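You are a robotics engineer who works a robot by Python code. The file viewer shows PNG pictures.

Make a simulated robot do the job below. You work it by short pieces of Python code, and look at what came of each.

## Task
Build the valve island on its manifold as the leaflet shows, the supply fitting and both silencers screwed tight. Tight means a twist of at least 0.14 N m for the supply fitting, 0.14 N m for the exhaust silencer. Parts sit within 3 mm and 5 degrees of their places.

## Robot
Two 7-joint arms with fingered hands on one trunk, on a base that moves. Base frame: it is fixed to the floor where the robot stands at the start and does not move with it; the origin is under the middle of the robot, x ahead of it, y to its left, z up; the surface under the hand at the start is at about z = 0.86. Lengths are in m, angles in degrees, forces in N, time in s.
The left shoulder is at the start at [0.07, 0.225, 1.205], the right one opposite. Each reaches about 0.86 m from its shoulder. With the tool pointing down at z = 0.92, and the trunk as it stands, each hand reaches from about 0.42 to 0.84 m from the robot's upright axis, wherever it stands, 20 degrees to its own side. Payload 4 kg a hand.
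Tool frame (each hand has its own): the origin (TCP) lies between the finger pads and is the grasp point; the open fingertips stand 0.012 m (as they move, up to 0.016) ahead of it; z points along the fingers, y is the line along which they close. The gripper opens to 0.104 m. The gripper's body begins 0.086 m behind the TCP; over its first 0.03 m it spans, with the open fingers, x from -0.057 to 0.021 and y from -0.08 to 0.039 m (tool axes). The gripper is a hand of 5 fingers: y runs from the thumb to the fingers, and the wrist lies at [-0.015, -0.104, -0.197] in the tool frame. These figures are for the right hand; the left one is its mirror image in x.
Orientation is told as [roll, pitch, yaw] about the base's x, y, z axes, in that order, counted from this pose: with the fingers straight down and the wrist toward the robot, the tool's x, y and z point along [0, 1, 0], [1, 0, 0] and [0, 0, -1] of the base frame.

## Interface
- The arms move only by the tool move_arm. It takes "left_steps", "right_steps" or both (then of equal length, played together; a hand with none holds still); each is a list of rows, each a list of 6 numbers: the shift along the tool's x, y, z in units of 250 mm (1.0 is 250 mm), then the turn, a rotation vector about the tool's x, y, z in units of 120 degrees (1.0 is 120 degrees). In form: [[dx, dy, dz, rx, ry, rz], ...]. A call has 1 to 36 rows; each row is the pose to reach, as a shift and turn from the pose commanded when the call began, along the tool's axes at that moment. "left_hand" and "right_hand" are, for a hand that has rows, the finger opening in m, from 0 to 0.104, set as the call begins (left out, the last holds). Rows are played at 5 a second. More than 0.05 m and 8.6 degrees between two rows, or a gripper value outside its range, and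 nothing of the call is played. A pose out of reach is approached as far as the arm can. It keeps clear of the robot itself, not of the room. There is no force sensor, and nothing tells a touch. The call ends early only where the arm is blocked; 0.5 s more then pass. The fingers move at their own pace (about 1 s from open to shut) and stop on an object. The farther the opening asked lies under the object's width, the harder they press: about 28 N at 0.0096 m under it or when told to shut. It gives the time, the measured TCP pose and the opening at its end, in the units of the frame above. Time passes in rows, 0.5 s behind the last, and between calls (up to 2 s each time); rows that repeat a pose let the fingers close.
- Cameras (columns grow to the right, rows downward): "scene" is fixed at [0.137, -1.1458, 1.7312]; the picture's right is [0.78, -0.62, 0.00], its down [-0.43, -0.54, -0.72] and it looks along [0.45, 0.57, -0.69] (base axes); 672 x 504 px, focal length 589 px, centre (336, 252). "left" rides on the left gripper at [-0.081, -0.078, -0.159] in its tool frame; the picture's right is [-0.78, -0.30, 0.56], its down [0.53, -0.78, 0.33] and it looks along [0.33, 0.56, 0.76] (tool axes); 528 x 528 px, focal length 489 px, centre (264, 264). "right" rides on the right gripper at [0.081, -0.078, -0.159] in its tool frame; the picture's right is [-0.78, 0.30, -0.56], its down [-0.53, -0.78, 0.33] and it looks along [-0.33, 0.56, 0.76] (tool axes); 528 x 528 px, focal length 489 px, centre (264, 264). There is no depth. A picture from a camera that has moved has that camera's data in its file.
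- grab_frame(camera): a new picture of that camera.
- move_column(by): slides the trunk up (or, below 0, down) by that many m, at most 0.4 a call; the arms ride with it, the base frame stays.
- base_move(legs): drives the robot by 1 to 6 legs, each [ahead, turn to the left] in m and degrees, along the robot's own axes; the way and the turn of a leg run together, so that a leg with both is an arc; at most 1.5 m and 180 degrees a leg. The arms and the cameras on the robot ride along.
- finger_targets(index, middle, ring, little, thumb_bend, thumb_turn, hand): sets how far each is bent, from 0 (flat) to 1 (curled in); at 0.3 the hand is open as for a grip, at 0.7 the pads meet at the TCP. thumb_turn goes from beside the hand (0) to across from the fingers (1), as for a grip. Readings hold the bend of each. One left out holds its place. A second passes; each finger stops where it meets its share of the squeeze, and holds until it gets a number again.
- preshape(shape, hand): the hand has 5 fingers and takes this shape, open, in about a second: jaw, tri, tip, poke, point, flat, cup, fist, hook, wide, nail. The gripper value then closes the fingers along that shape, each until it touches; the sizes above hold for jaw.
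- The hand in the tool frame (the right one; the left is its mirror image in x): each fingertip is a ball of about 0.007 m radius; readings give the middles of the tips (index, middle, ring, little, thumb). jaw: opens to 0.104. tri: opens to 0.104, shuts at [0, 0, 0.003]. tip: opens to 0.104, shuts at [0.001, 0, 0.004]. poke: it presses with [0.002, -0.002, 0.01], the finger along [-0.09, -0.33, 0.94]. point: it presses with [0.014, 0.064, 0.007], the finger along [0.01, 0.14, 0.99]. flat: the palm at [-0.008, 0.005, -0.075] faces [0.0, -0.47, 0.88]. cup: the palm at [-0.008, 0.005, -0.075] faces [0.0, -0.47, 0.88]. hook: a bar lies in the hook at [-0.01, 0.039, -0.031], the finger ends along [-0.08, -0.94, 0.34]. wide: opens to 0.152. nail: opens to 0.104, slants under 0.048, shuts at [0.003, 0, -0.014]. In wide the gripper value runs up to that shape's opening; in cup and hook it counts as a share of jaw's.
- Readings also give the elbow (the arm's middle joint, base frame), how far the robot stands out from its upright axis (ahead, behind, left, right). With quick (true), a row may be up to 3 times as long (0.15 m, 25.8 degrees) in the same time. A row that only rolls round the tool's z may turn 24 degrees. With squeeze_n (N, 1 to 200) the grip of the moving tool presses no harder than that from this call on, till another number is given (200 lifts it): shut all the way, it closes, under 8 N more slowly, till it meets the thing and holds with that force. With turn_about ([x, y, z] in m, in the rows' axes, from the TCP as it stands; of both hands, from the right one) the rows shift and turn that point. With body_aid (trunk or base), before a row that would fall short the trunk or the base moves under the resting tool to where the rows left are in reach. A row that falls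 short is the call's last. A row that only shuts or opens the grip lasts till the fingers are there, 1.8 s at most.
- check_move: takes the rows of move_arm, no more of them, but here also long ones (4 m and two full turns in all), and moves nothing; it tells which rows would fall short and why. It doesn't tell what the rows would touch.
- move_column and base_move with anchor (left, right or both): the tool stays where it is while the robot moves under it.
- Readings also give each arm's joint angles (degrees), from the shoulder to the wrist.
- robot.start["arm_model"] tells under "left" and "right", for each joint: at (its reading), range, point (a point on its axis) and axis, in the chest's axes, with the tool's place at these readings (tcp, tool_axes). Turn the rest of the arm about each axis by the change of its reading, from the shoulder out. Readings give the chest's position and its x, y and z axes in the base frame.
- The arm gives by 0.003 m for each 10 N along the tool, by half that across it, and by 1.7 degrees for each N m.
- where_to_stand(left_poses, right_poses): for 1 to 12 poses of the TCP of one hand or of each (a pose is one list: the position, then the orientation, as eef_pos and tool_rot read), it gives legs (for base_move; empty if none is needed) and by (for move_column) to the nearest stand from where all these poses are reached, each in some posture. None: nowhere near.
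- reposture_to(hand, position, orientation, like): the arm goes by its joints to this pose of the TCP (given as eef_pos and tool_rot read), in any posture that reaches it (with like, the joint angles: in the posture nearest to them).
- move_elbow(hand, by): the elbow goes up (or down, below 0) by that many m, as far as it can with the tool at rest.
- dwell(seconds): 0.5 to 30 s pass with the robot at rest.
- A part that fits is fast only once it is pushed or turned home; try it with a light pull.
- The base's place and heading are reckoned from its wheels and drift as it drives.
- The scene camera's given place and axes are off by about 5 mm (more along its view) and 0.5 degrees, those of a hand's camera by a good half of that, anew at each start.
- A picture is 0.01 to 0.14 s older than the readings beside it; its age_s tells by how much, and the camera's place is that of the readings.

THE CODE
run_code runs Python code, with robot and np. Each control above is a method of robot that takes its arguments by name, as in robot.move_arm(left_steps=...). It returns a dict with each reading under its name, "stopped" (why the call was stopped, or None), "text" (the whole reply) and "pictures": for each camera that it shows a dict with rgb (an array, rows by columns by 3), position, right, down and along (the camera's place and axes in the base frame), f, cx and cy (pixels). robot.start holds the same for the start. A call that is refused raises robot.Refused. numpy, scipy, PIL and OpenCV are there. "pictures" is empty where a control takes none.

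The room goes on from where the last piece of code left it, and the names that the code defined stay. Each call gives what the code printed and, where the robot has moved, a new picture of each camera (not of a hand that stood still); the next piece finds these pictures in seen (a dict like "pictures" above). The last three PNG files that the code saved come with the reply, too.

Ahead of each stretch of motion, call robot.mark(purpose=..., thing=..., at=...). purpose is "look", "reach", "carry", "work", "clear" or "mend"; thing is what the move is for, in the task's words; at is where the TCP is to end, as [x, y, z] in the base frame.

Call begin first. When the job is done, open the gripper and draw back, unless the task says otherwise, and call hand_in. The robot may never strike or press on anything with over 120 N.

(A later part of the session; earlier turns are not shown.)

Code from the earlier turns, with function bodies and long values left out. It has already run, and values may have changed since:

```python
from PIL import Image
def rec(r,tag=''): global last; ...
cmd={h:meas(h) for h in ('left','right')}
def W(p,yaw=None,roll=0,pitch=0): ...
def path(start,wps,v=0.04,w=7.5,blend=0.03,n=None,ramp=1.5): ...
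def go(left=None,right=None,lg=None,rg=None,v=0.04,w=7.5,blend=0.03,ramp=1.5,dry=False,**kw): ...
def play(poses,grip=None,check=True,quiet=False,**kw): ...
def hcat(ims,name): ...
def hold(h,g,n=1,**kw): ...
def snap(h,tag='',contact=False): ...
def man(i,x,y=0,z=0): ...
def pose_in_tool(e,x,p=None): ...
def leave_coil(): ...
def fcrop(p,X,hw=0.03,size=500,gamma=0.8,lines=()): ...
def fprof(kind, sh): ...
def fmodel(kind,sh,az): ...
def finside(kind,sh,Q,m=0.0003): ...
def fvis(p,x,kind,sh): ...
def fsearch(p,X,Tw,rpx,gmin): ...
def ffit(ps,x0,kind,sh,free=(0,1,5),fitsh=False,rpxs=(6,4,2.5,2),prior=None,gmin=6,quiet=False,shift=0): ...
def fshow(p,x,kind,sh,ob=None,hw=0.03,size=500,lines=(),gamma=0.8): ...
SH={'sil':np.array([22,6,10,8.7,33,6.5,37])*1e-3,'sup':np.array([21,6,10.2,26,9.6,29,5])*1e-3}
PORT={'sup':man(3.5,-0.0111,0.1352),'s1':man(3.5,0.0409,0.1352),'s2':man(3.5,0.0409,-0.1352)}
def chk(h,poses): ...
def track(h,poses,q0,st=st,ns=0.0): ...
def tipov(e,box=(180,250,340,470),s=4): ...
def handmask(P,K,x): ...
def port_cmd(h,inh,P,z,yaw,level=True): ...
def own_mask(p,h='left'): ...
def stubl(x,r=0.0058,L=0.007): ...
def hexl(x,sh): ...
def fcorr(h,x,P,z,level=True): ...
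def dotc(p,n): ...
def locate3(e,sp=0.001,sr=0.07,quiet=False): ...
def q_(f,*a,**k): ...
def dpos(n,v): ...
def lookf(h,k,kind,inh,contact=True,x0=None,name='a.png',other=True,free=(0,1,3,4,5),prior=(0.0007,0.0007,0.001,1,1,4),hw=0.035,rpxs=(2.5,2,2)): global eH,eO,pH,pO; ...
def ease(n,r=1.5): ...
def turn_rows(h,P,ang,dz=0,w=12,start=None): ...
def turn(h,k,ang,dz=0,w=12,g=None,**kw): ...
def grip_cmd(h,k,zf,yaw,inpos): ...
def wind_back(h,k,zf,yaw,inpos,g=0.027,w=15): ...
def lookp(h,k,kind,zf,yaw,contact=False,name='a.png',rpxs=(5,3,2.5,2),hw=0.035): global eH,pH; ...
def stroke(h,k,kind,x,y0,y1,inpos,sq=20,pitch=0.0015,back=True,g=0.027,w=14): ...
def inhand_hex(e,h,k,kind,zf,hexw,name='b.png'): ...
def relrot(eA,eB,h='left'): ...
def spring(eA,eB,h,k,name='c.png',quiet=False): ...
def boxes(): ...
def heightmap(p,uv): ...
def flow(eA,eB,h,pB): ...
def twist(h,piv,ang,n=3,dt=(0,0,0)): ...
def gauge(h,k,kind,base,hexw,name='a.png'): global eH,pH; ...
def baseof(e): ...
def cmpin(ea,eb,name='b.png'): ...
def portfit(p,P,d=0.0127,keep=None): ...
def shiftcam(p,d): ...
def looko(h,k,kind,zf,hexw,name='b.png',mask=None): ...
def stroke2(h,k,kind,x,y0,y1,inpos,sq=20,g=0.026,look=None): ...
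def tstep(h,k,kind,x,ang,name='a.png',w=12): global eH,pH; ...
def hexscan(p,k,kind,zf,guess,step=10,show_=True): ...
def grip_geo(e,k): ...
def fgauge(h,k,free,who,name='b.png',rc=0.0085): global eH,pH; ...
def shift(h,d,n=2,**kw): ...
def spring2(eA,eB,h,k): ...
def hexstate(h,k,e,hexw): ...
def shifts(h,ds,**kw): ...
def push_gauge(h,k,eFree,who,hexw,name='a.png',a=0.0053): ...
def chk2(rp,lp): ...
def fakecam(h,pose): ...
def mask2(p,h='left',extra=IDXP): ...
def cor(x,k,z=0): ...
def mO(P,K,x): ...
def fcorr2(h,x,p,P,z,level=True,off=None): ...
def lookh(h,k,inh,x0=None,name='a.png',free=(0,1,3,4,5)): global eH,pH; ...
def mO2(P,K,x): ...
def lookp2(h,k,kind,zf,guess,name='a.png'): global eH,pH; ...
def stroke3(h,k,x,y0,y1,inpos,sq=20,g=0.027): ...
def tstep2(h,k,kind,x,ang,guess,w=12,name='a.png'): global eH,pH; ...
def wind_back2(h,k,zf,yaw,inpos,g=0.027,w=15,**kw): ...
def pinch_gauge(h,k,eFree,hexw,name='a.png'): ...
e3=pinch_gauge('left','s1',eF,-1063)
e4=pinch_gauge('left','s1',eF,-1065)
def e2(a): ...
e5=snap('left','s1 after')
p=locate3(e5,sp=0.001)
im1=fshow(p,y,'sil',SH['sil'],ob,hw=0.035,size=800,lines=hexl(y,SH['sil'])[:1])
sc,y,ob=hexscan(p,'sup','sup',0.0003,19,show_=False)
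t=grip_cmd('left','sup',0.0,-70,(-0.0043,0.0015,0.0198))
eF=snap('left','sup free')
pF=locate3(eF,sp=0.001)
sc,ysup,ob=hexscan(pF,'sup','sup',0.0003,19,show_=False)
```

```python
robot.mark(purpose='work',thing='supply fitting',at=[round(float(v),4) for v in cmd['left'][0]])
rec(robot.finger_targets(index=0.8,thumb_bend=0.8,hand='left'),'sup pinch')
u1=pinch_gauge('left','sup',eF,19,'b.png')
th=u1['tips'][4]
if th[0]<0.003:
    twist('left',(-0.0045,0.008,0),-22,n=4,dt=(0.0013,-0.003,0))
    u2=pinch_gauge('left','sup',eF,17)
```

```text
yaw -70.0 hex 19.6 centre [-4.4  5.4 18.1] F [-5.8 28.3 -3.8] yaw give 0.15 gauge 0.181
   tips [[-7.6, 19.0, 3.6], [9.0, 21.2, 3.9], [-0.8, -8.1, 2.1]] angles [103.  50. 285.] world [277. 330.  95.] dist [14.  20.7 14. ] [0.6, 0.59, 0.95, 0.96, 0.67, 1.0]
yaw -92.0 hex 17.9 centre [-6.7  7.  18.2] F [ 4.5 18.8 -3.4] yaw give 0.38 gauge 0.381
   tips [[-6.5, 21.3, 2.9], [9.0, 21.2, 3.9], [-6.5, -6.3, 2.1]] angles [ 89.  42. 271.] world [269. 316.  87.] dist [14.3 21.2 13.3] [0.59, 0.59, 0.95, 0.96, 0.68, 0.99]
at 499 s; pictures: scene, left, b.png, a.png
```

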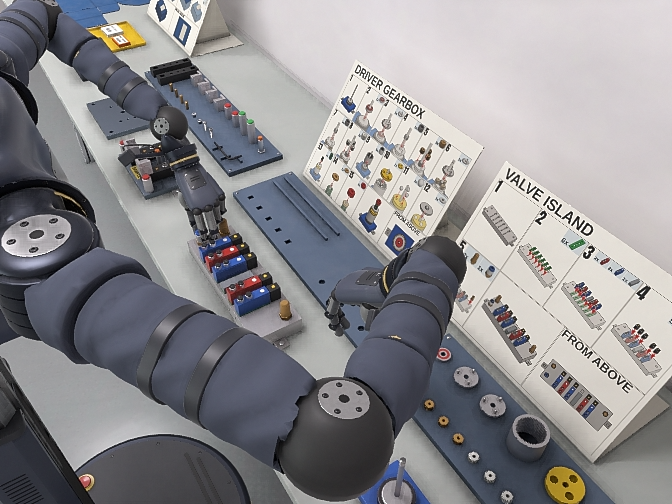

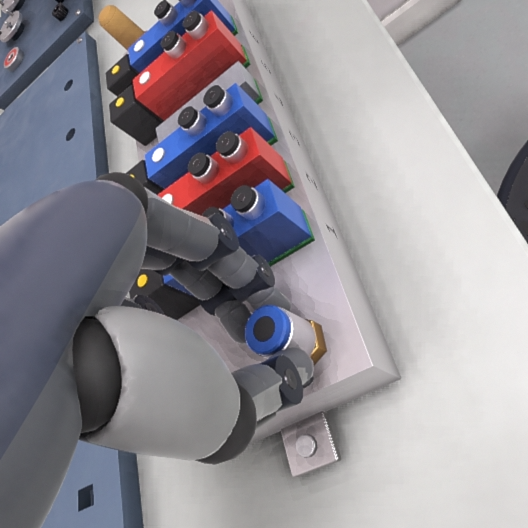

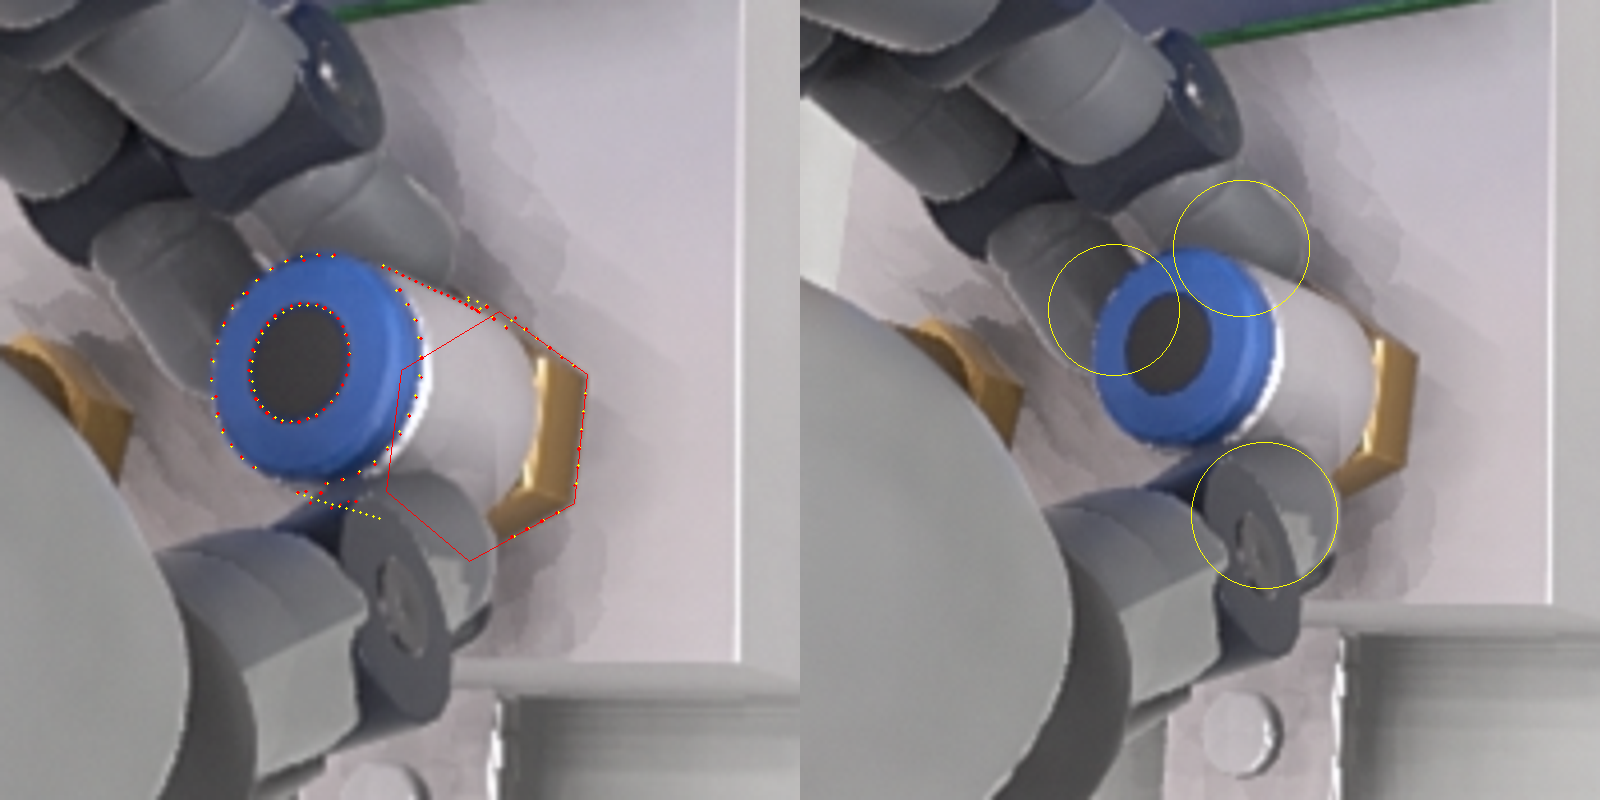

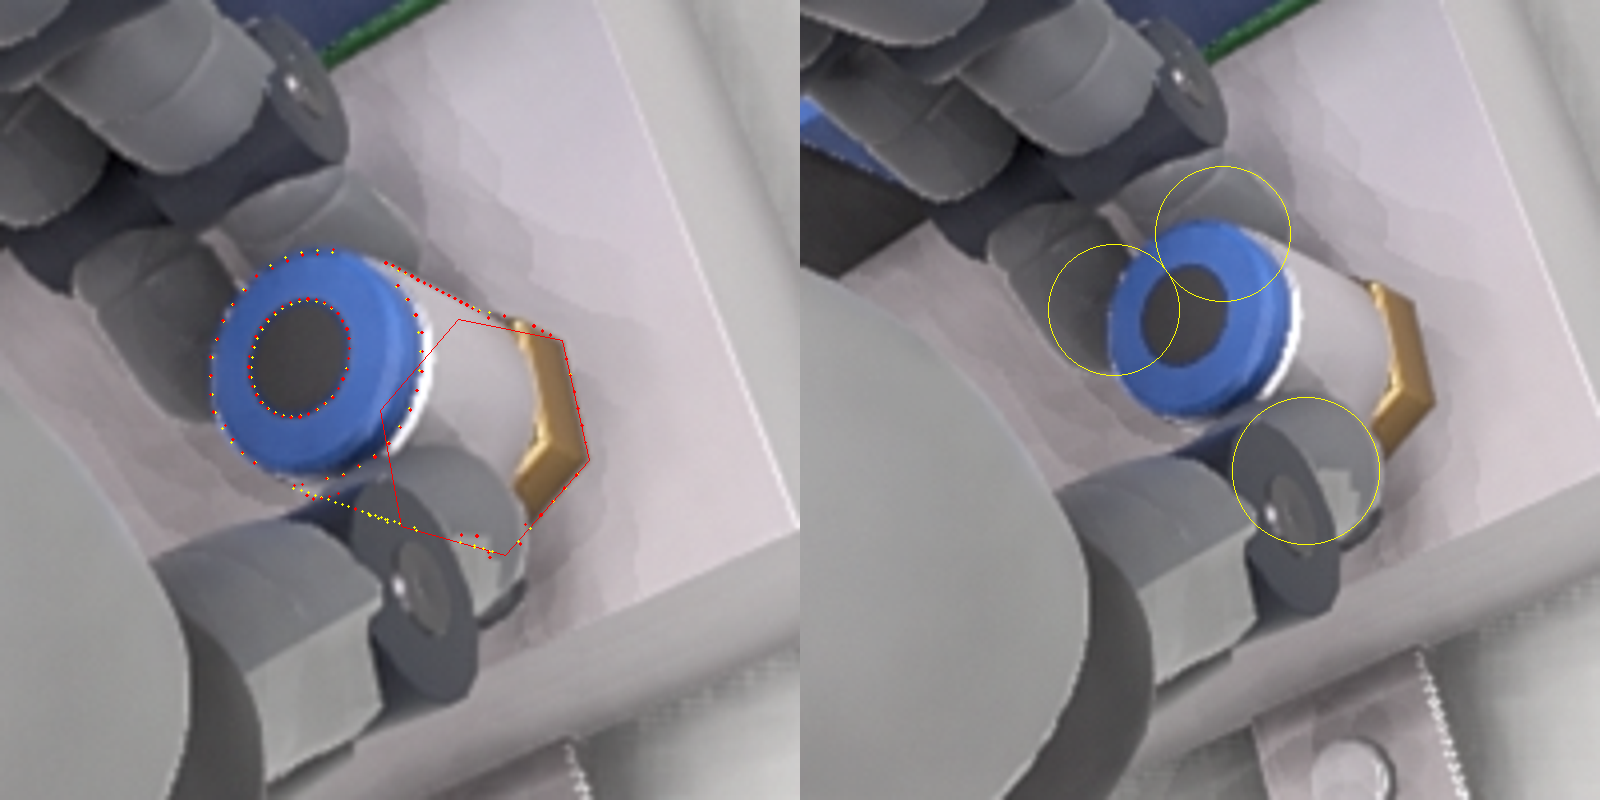

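```python
twist('left',(-0.0067,0.006,0),-15,n=3,dt=(0.0004,-0.0015,0))
u3=pinch_gauge('left','sup',eF,15)
```

```text
yaw -107.0 hex 13.2 centre [-8.4  7.3 17.5] F [-0.4  9.9 -5.8] yaw give 0.35 gauge 0.286
   tips [[-7.4, 21.9, 4.2], [9.0, 21.2, 3.9], [-8.8, -6.6, 0.9]] angles [ 86.  39. 268.] world [257. 304.  75.] dist [14.6 22.2 13.9] [0.58, 0.59, 0.95, 0.96, 0.68, 0.98]
at 500 s; pictures: scene, left, a.png
```

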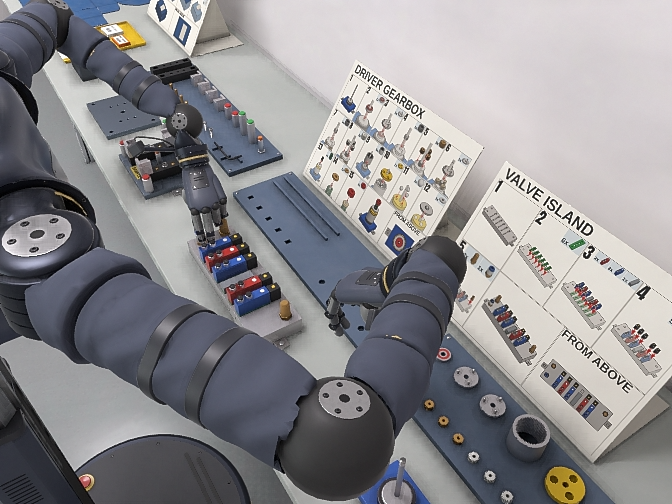

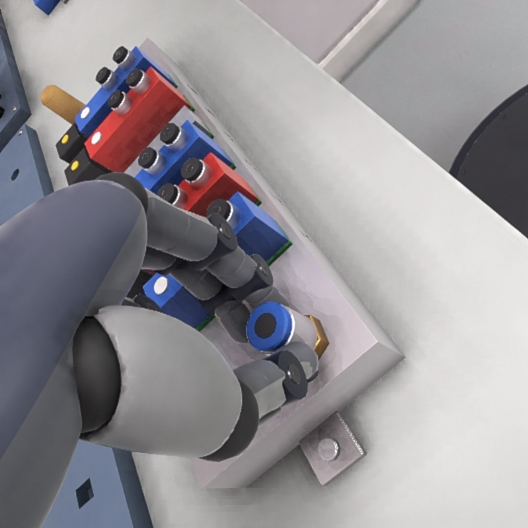

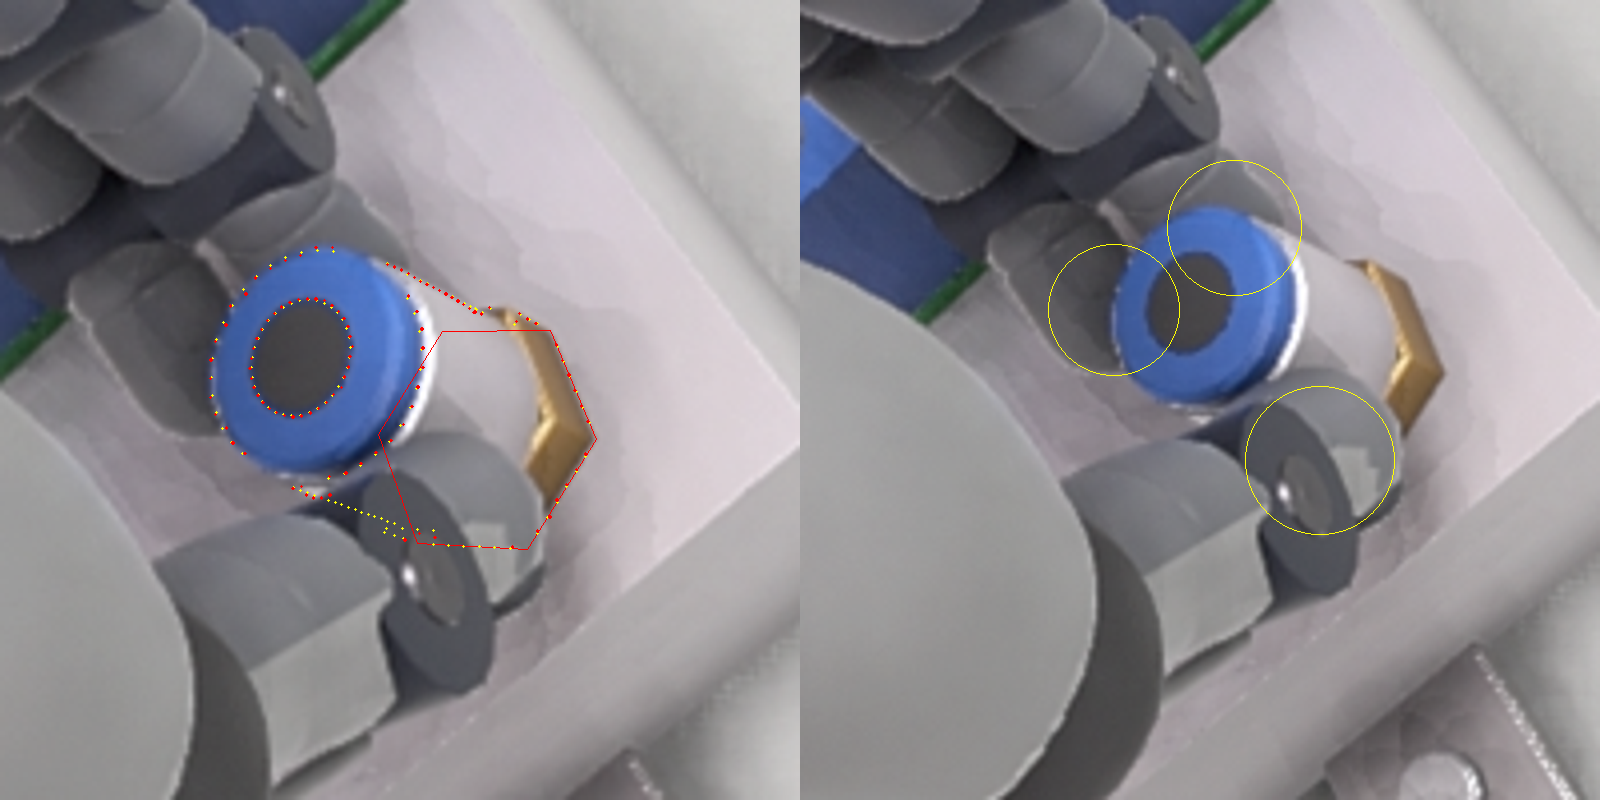

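```python
robot.mark(purpose='clear',thing='supply fitting',at=[round(float(v),4) for v in cmd['left'][0]+cmd['left'][1]@np.array([-0.005,0.0035,-0.045])])
shifts('left',[(-1,2,0),(-4,3.5,-1.5),(-5,3.5,-8),(-5,3.5,-24),(-5,3.5,-45)],left_hand=0.028)
e6=snap('left','sup after');p=locate3(e6,sp=0.001);print({n:np.round(r_,2).tolist() for n,r_ in zip(locate3.o,locate3.r)})
p['fmask']=own_mask(p,'left');sc,y,ob=hexscan(p,'sup','sup',0.0003,14,show_=False);print('supply',sc,y[5])
fshow(p,y,'sup',SH['sup'],ob,hw=0.035,size=700,lines=hexl(y,SH['sup'])[:1]).save('b.png')
t=grip_cmd('left','s2',0.0,-70,(-0.0045,0.0015,0.0187))
robot.mark(purpose='reach',thing='exhaust silencer (right)',at=[round(float(v),4) for v in t[0]])
s0=cmd['left']
go(left=[(s0[0]+[0.004,-0.03,0.02],s0[1]),(t[0]+[0,0.004,0.064],t[1]),(t[0]+[0,0,0.036],t[1])],v=0.04,w=8,blend=0.025)
eA=snap('left','s2 above');pA=locate3(eA,sp=0.001);pA['fmask']=own_mask(pA,'left')
sc,y,ob=hexscan(pA,'s2','sil',0.0003,19,show_=False);print('s2',sc,y[5],np.round((y[:2]-PORT['s2'][:2])*1e3,2),'in hand',np.round(pose_in_tool(None,y,pA)[0]*1e3,1),'true-cmd',np.round((pA['tp']-pA['cp'])*1e3,2))
fshow(pA,y,'sil',SH['sil'],ob,hw=0.035,size=700,lines=hexl(y,SH['sil'])[:1]).save('a.png')
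```

```text
loc3 left 81 med 0.21 3 dots rms 0.21 [-0.42 -0.84 -0.5  -0.02  0.    0.  ]
{'y2': [0.12, -0.13], 'w5': [-0.44, 0.15], 'w6': [0.01, -0.06]}
supply 25.33452689700842 13.809244814891327
left t 503.8 pos [ 0.5179 -0.5369  0.9502] [0.1, -0.1, -70.1] dev mm [1.  2.4 1.4] deg [-0.06 -0.13 -0.1 ] gap 0.0261 q [  76.   22. -104.  114.   45.  -48.   43.]
loc3 left 21 med 0.25 2 dots rms 0.03 [ 0.15 -0.53 -0.69 -0.    0.    0.04]
s2 28.58673520397175 18.736789351857453 [ 0.14 -0.05] in hand [-4.8  1.7 53.9] true-cmd [-0.12  1.18  0.52]
at 504 s; pictures: scene, left, b.png, a.png
```

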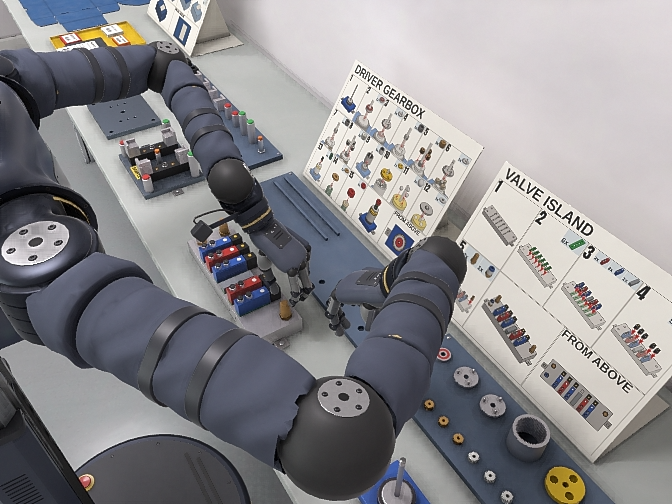

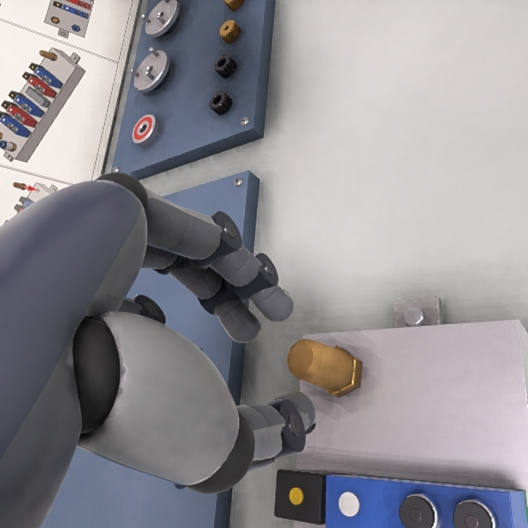

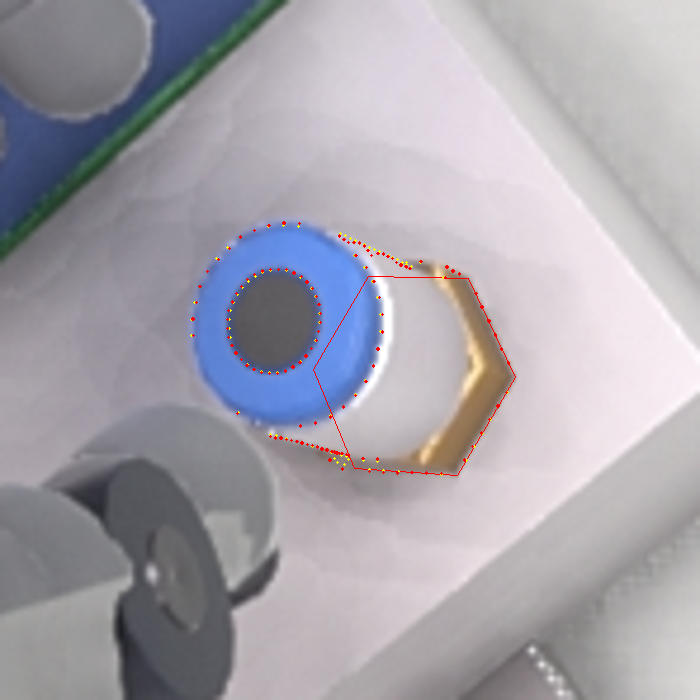

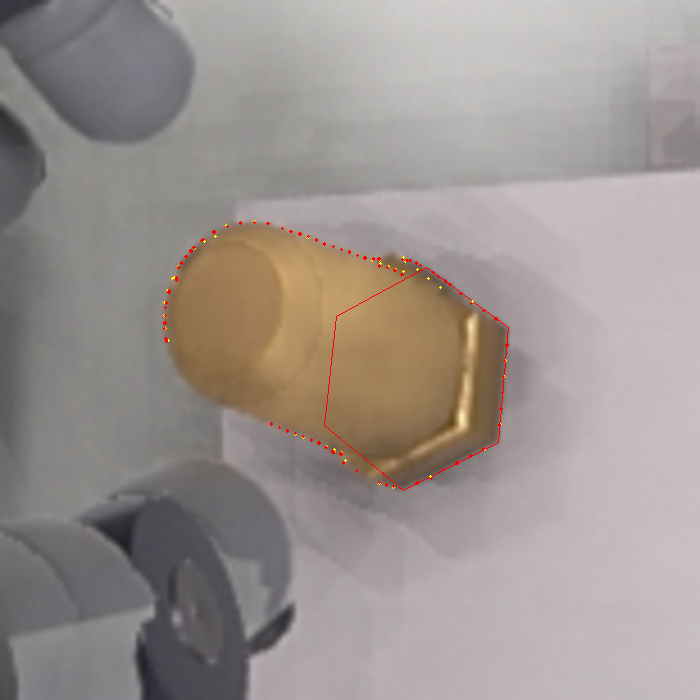

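```python
s0=cmd['left'];t=(s0[0]+s0[1]@np.array([-0.0002,0,0.0352]),s0[1])
go(left=[(t[0]+[0,0,0.016],t[1]),t],v=0.014,blend=0.008)
eF=snap('left','s2 free');pF=locate3(eF,sp=0.001);pF['fmask']=own_mask(pF,'left');grip_geo(eF,'s2')
sc,y,ob=hexscan(pF,'s2','sil',0.0003,19,show_=False);cin=pose_in_tool(None,y,pF)[0];print('s2',sc,y[5],np.round(cin*1e3,1))
if -0.0058<cin[0]<-0.003 and abs(cin[1]-0.0015)<0.002:
    robot.mark(purpose='work',thing='exhaust silencer (right)',at=[round(float(v),4) for v in cmd['left'][0]])
    rec(robot.finger_targets(index=0.8,thumb_bend=0.8,hand='left'),'s2 pinch')
    u1=pinch_gauge('left','s2',eF,19,'b.png')
    if u1['tips'][4][0]<0.003:
        twist('left',(-0.0055,0.008,0),-22,n=4,dt=(cin[0]+0.0049,-0.003,0))
        u2=pinch_gauge('left','s2',eF,17)
```

```text
left t 505.1 pos [ 0.517  -0.5393  0.913 ] [0.0, 0.0, -70.1] dev mm [ 0.2  0.1 -0.6] deg [ 0.   0.  -0.1] gap 0.0261 q [  71.   21. -105.  110.   41.  -46.   42.]
loc3 left 23 med 0.21 1 dots rms 0.06 [ 0.67 -1.02  0.43  0.05  0.   -0.04]
  centre [-4.8  0.7 19.5] angles [ 99.  56. 283.] dist [21.7 24.8 22.9] true-cmd tool [ 0.42 -0.01 -0.96] rot [ 0.12  0.02 -0.17]
s2 19.907588065413975 18.746811833903497 [-4.9  0.8 19.2]
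yaw -70.0 hex 18.5 centre [-6.2  4.2 18.8] F [-9.1 23.6 -2.4] yaw give 0.22 gauge 0.236
   tips [[-8.4, 17.1, 4.6], [9.0, 21.2, 3.9], [-2.3, -8.0, 2.0]] angles [ 99.  48. 288.] world [281. 332.  92.] dist [13.  22.8 12.9] [0.62, 0.59, 0.95, 0.96, 0.67, 1.0]
yaw -92.0 hex 14.1 centre [-9.   5.2 18.4] F [-8.   9.6 -3.5] yaw give 0.52 gauge 0.352
   tips [[-9.2, 19.2, 4.2], [9.0, 21.2, 3.9], [-7.0, -7.9, 1.3]] angles [ 91.  42. 279.] world [267. 316.  79.] dist [14.  24.1 13.2] [0.61, 0.59, 0.95, 0.96, 0.67, 0.99]
at 507 s; pictures: scene, left, b.png, a.png
```

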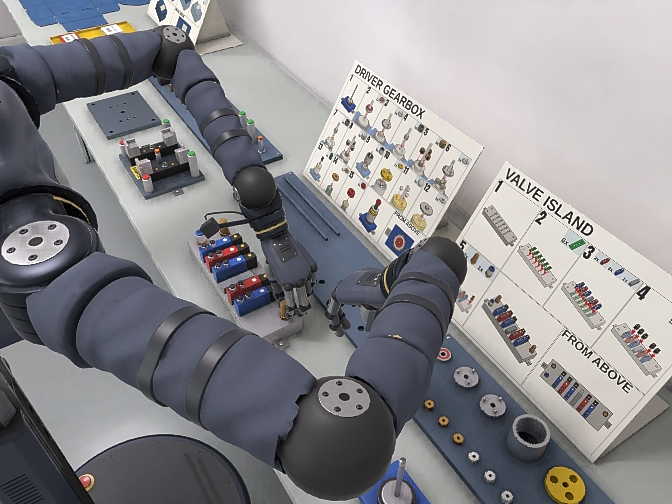

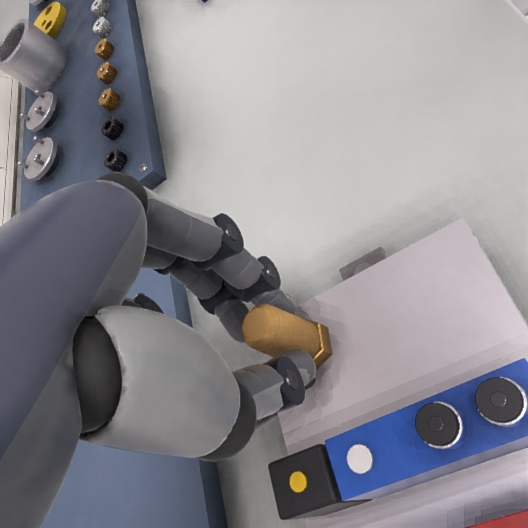

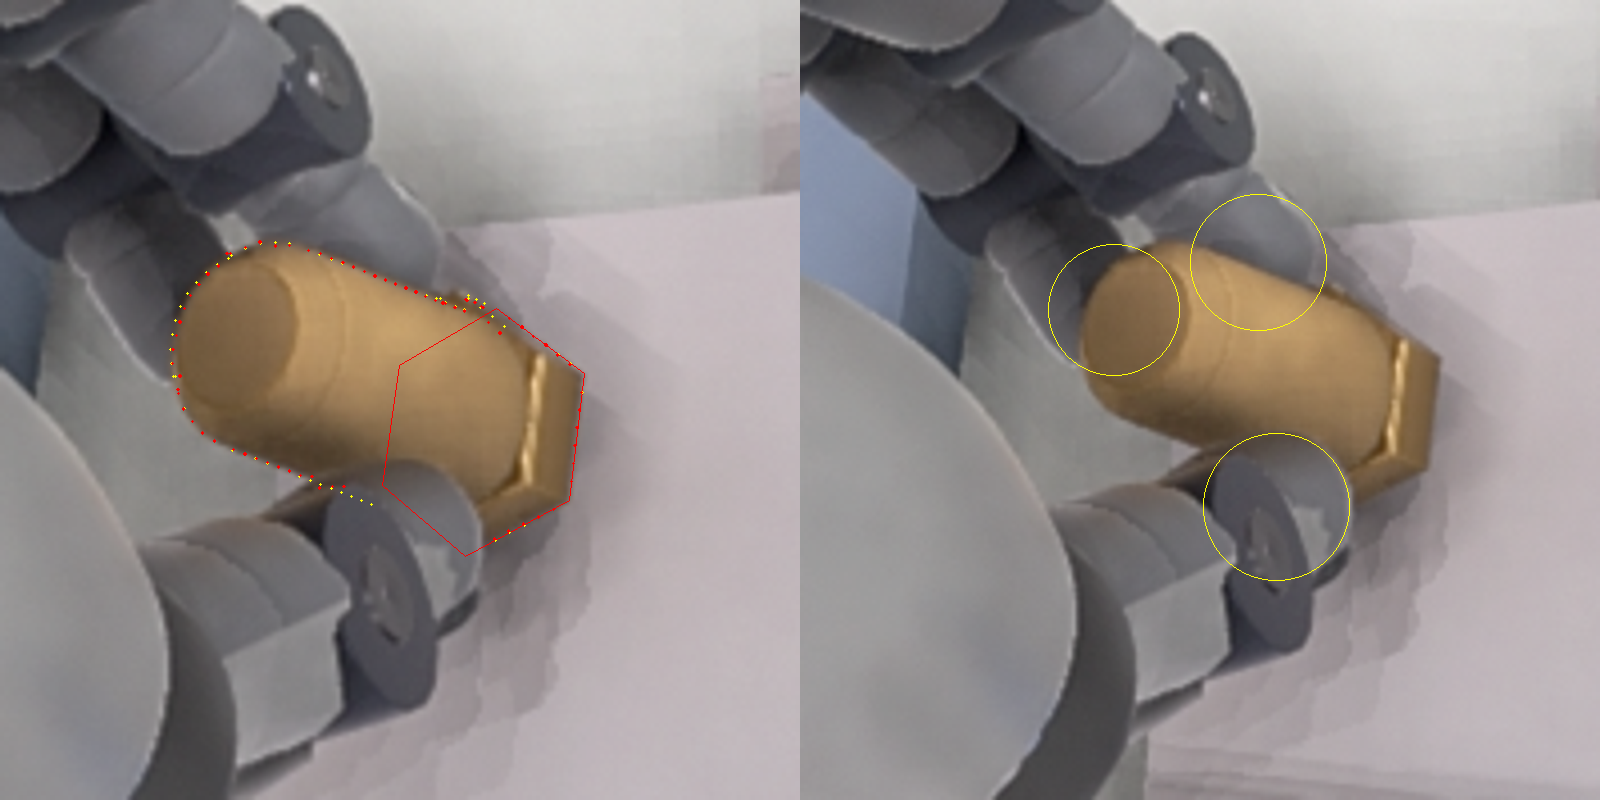

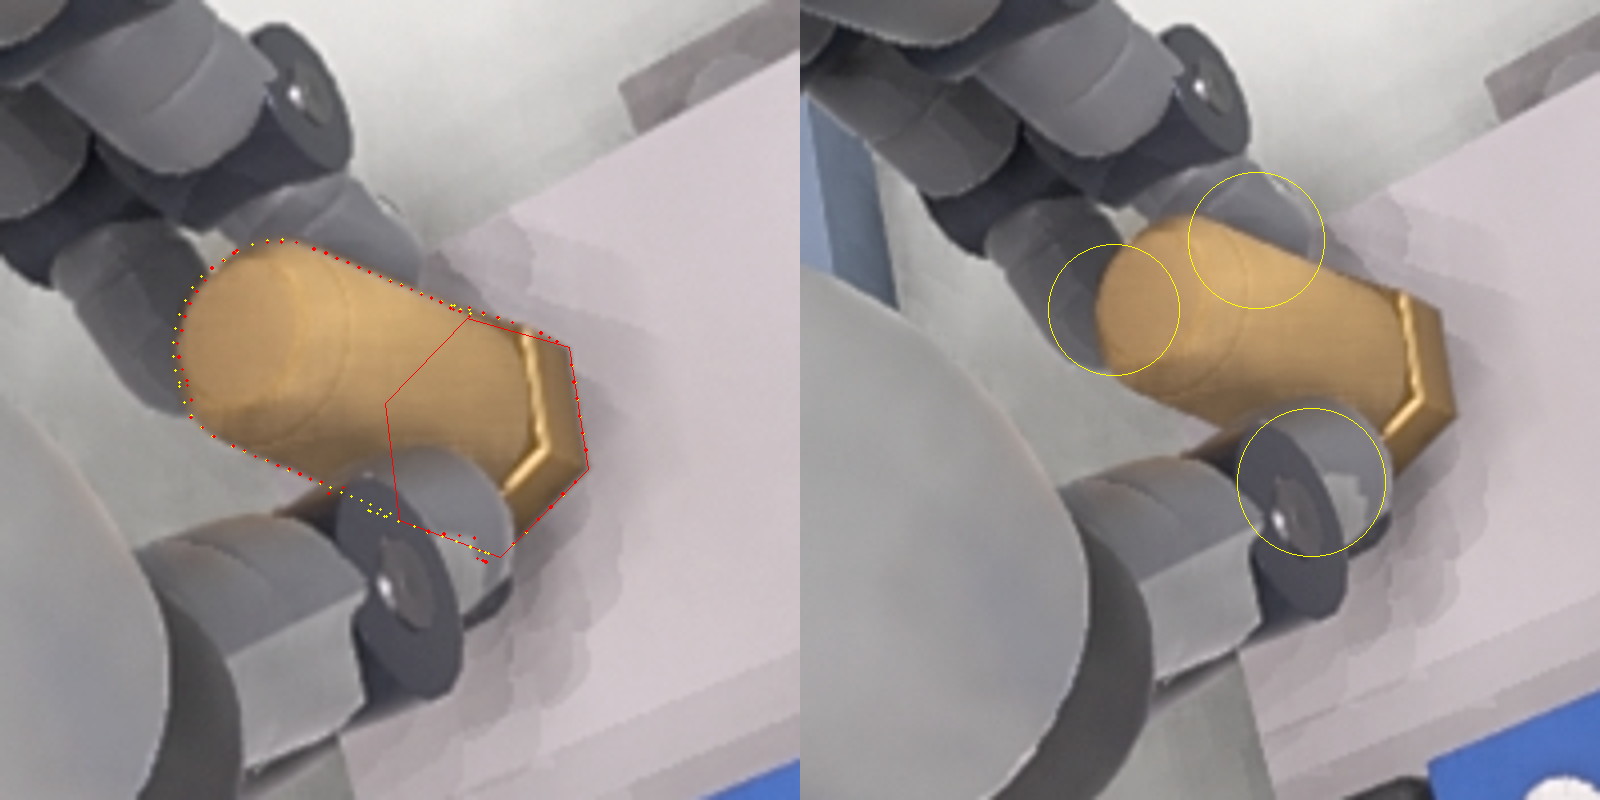

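```python
twist('left',(-0.0082,0.005,0),-14,n=3,dt=(-0.0003,-0.0015,0))
u3=pinch_gauge('left','s2',eF,12)
```

```text
yaw -106.0 hex 10.3 centre [-9.7  5.8 18.5] F [-12.9   4.1  -3.2] yaw give 0.63 gauge 0.333
   tips [[-7.9, 19.0, 3.5], [9.0, 21.2, 3.9], [-8.8, -7.0, 1.8]] angles [ 82.  39. 274.] world [262. 305.  70.] dist [13.3 24.2 12.9] [0.6, 0.59, 0.95, 0.96, 0.74, 0.98]
at 508 s; pictures: scene, left, a.png
```

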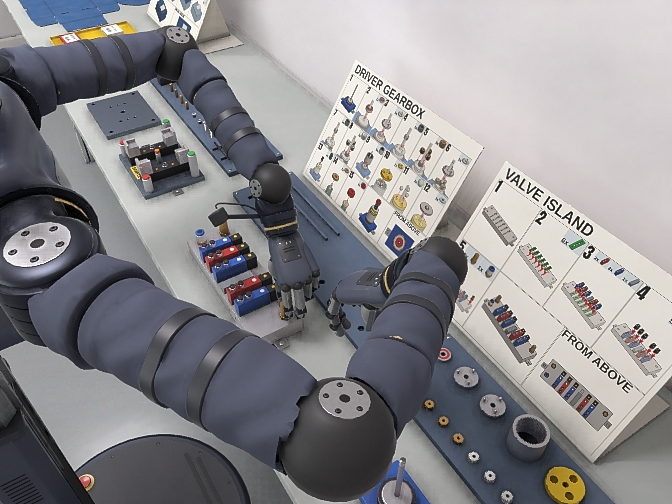

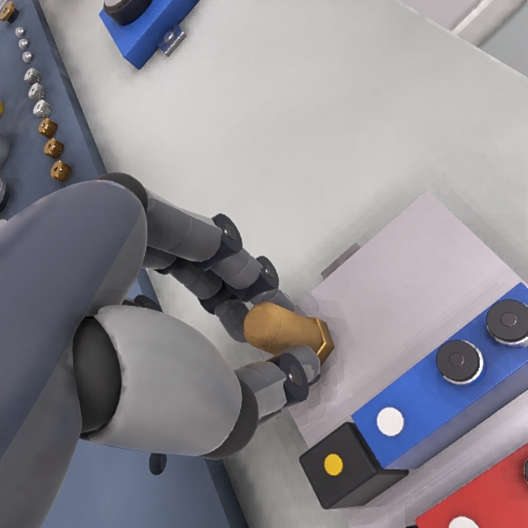

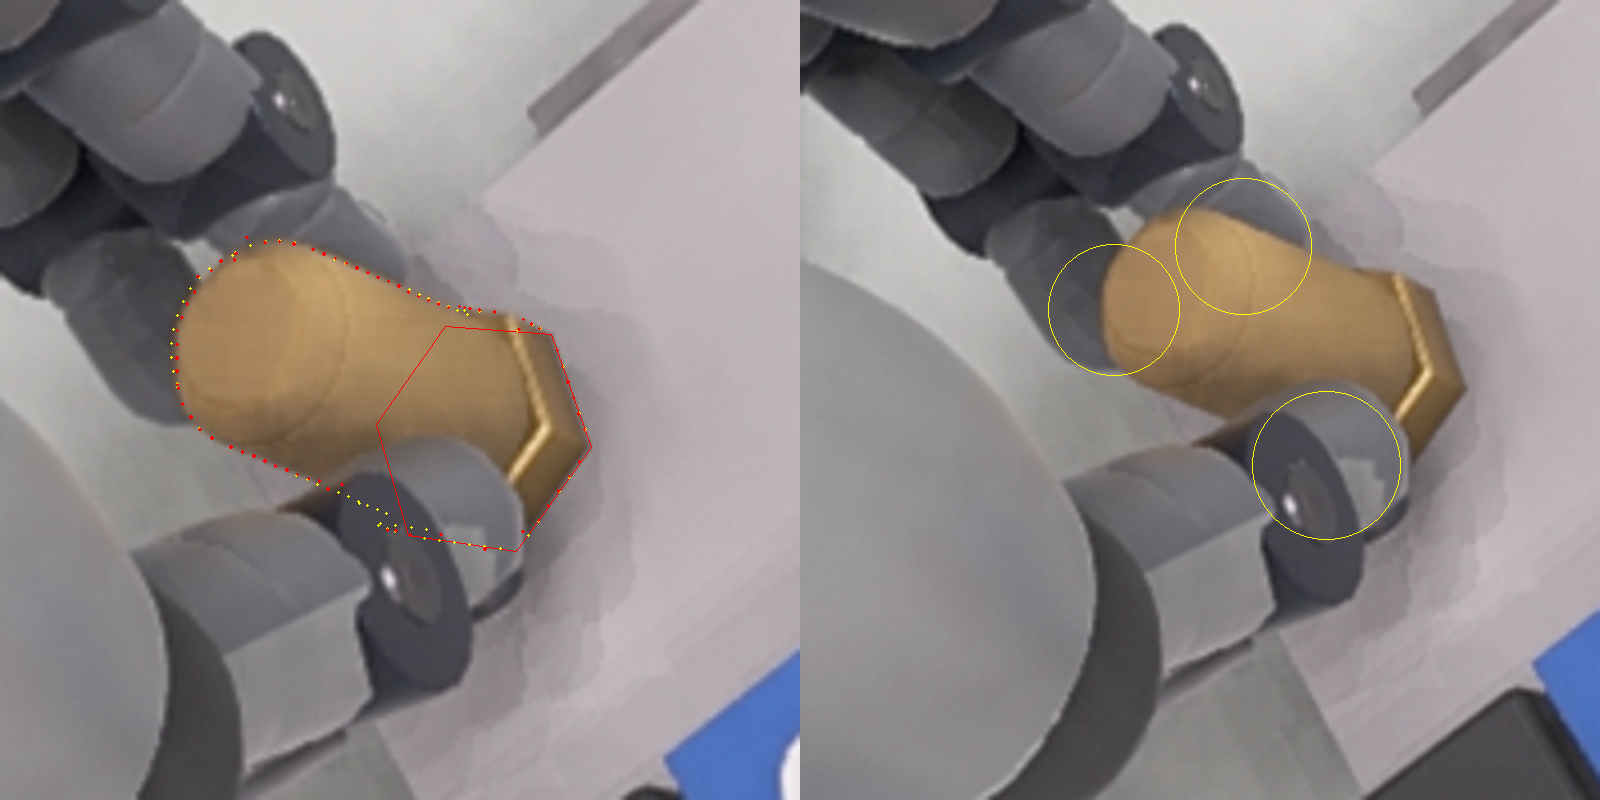

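```python
LEND=W([0.555,-0.27,1.03],-100)
robot.mark(purpose='clear',thing='exhaust silencer (right)',at=[0.555,-0.27,1.03])
s0=cmd['left'];rows=[(s0[0]+s0[1]@(np.array(d)*1e-3),s0[1]) for d in [(-1,2.5,0),(-4,4.5,-1.5),(-5.5,4.5,-8),(-5.5,4.5,-24),(-5.5,4.5,-46)]]
rows+=path(rows[-1],[(rows[-1][0]+[0.003,0.025,0.045],s0[1]),LEND],v=0.04,blend=0.03,ramp=1.0)
play({'left':rows},{'left':0.028})
eL=snap('left','final');eR=snap('right','final');eS=snap('scene','final')
pL=locate3(eL,sp=0.001);print({n:np.round(r_,2).tolist() for n,r_ in zip(locate3.o,locate3.r)})
pR=locate3(eR,sp=0.001);print({n:np.round(r_,2).tolist() for n,r_ in zip(locate3.o,locate3.r)})
Image.fromarray(eL['rgb']).resize((1056,1056),Image.LANCZOS).save('a.png')
Image.fromarray(eR['rgb'][20:270,160:440]).resize((1120,1000),Image.LANCZOS).save('b.png')
Image.fromarray(eS['rgb']).resize((1344,1008),Image.LANCZOS).save('c.png')
```

```text
left t 511.5 pos [ 0.5552 -0.268   1.0313] [0.2, -0.1, -100.3] dev mm [0.2 2.  1.3] deg [-0.13 -0.18 -0.3 ] gap 0.0267 q [  93.   66. -108.  116.  117.  -52.  -59.]
loc3 left 104 med 0.19 10 dots rms 0.07 [-0.33 -0.19 -0.02 -0.06 -0.07  0.06]
{'w1': [0.16, 0.04], 'y1': [0.09, -0.02], 'w2': [0.04, -0.07], 'y2': [0.07, -0.1], 'w3': [0.05, -0.07], 'y3': [0.02, -0.03], 'w5': [-0.03, -0.04], 'y5': [-0.1, 0.02], 'w6': [-0.11, 0.04], 'y6': [-0.05, -0.0]}
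loc3 right 68 med 0.22 10 dots rms 0.05 [ 0.68  0.65 -0.05  0.   -0.    0.08]
{'w1': [-0.07, -0.11], 'y1': [-0.03, 0.08], 'w2': [0.02, -0.04], 'y2': [-0.1, 0.01], 'w3': [-0.01, 0.04], 'y3': [-0.04, 0.01], 'w5': [0.0, 0.03], 'y5': [-0.02, -0.03], 'w6': [-0.03, 0.01], 'y6': [0.09, -0.01]}
at 511 s; pictures: scene, left, a.png, b.png, c.png
```

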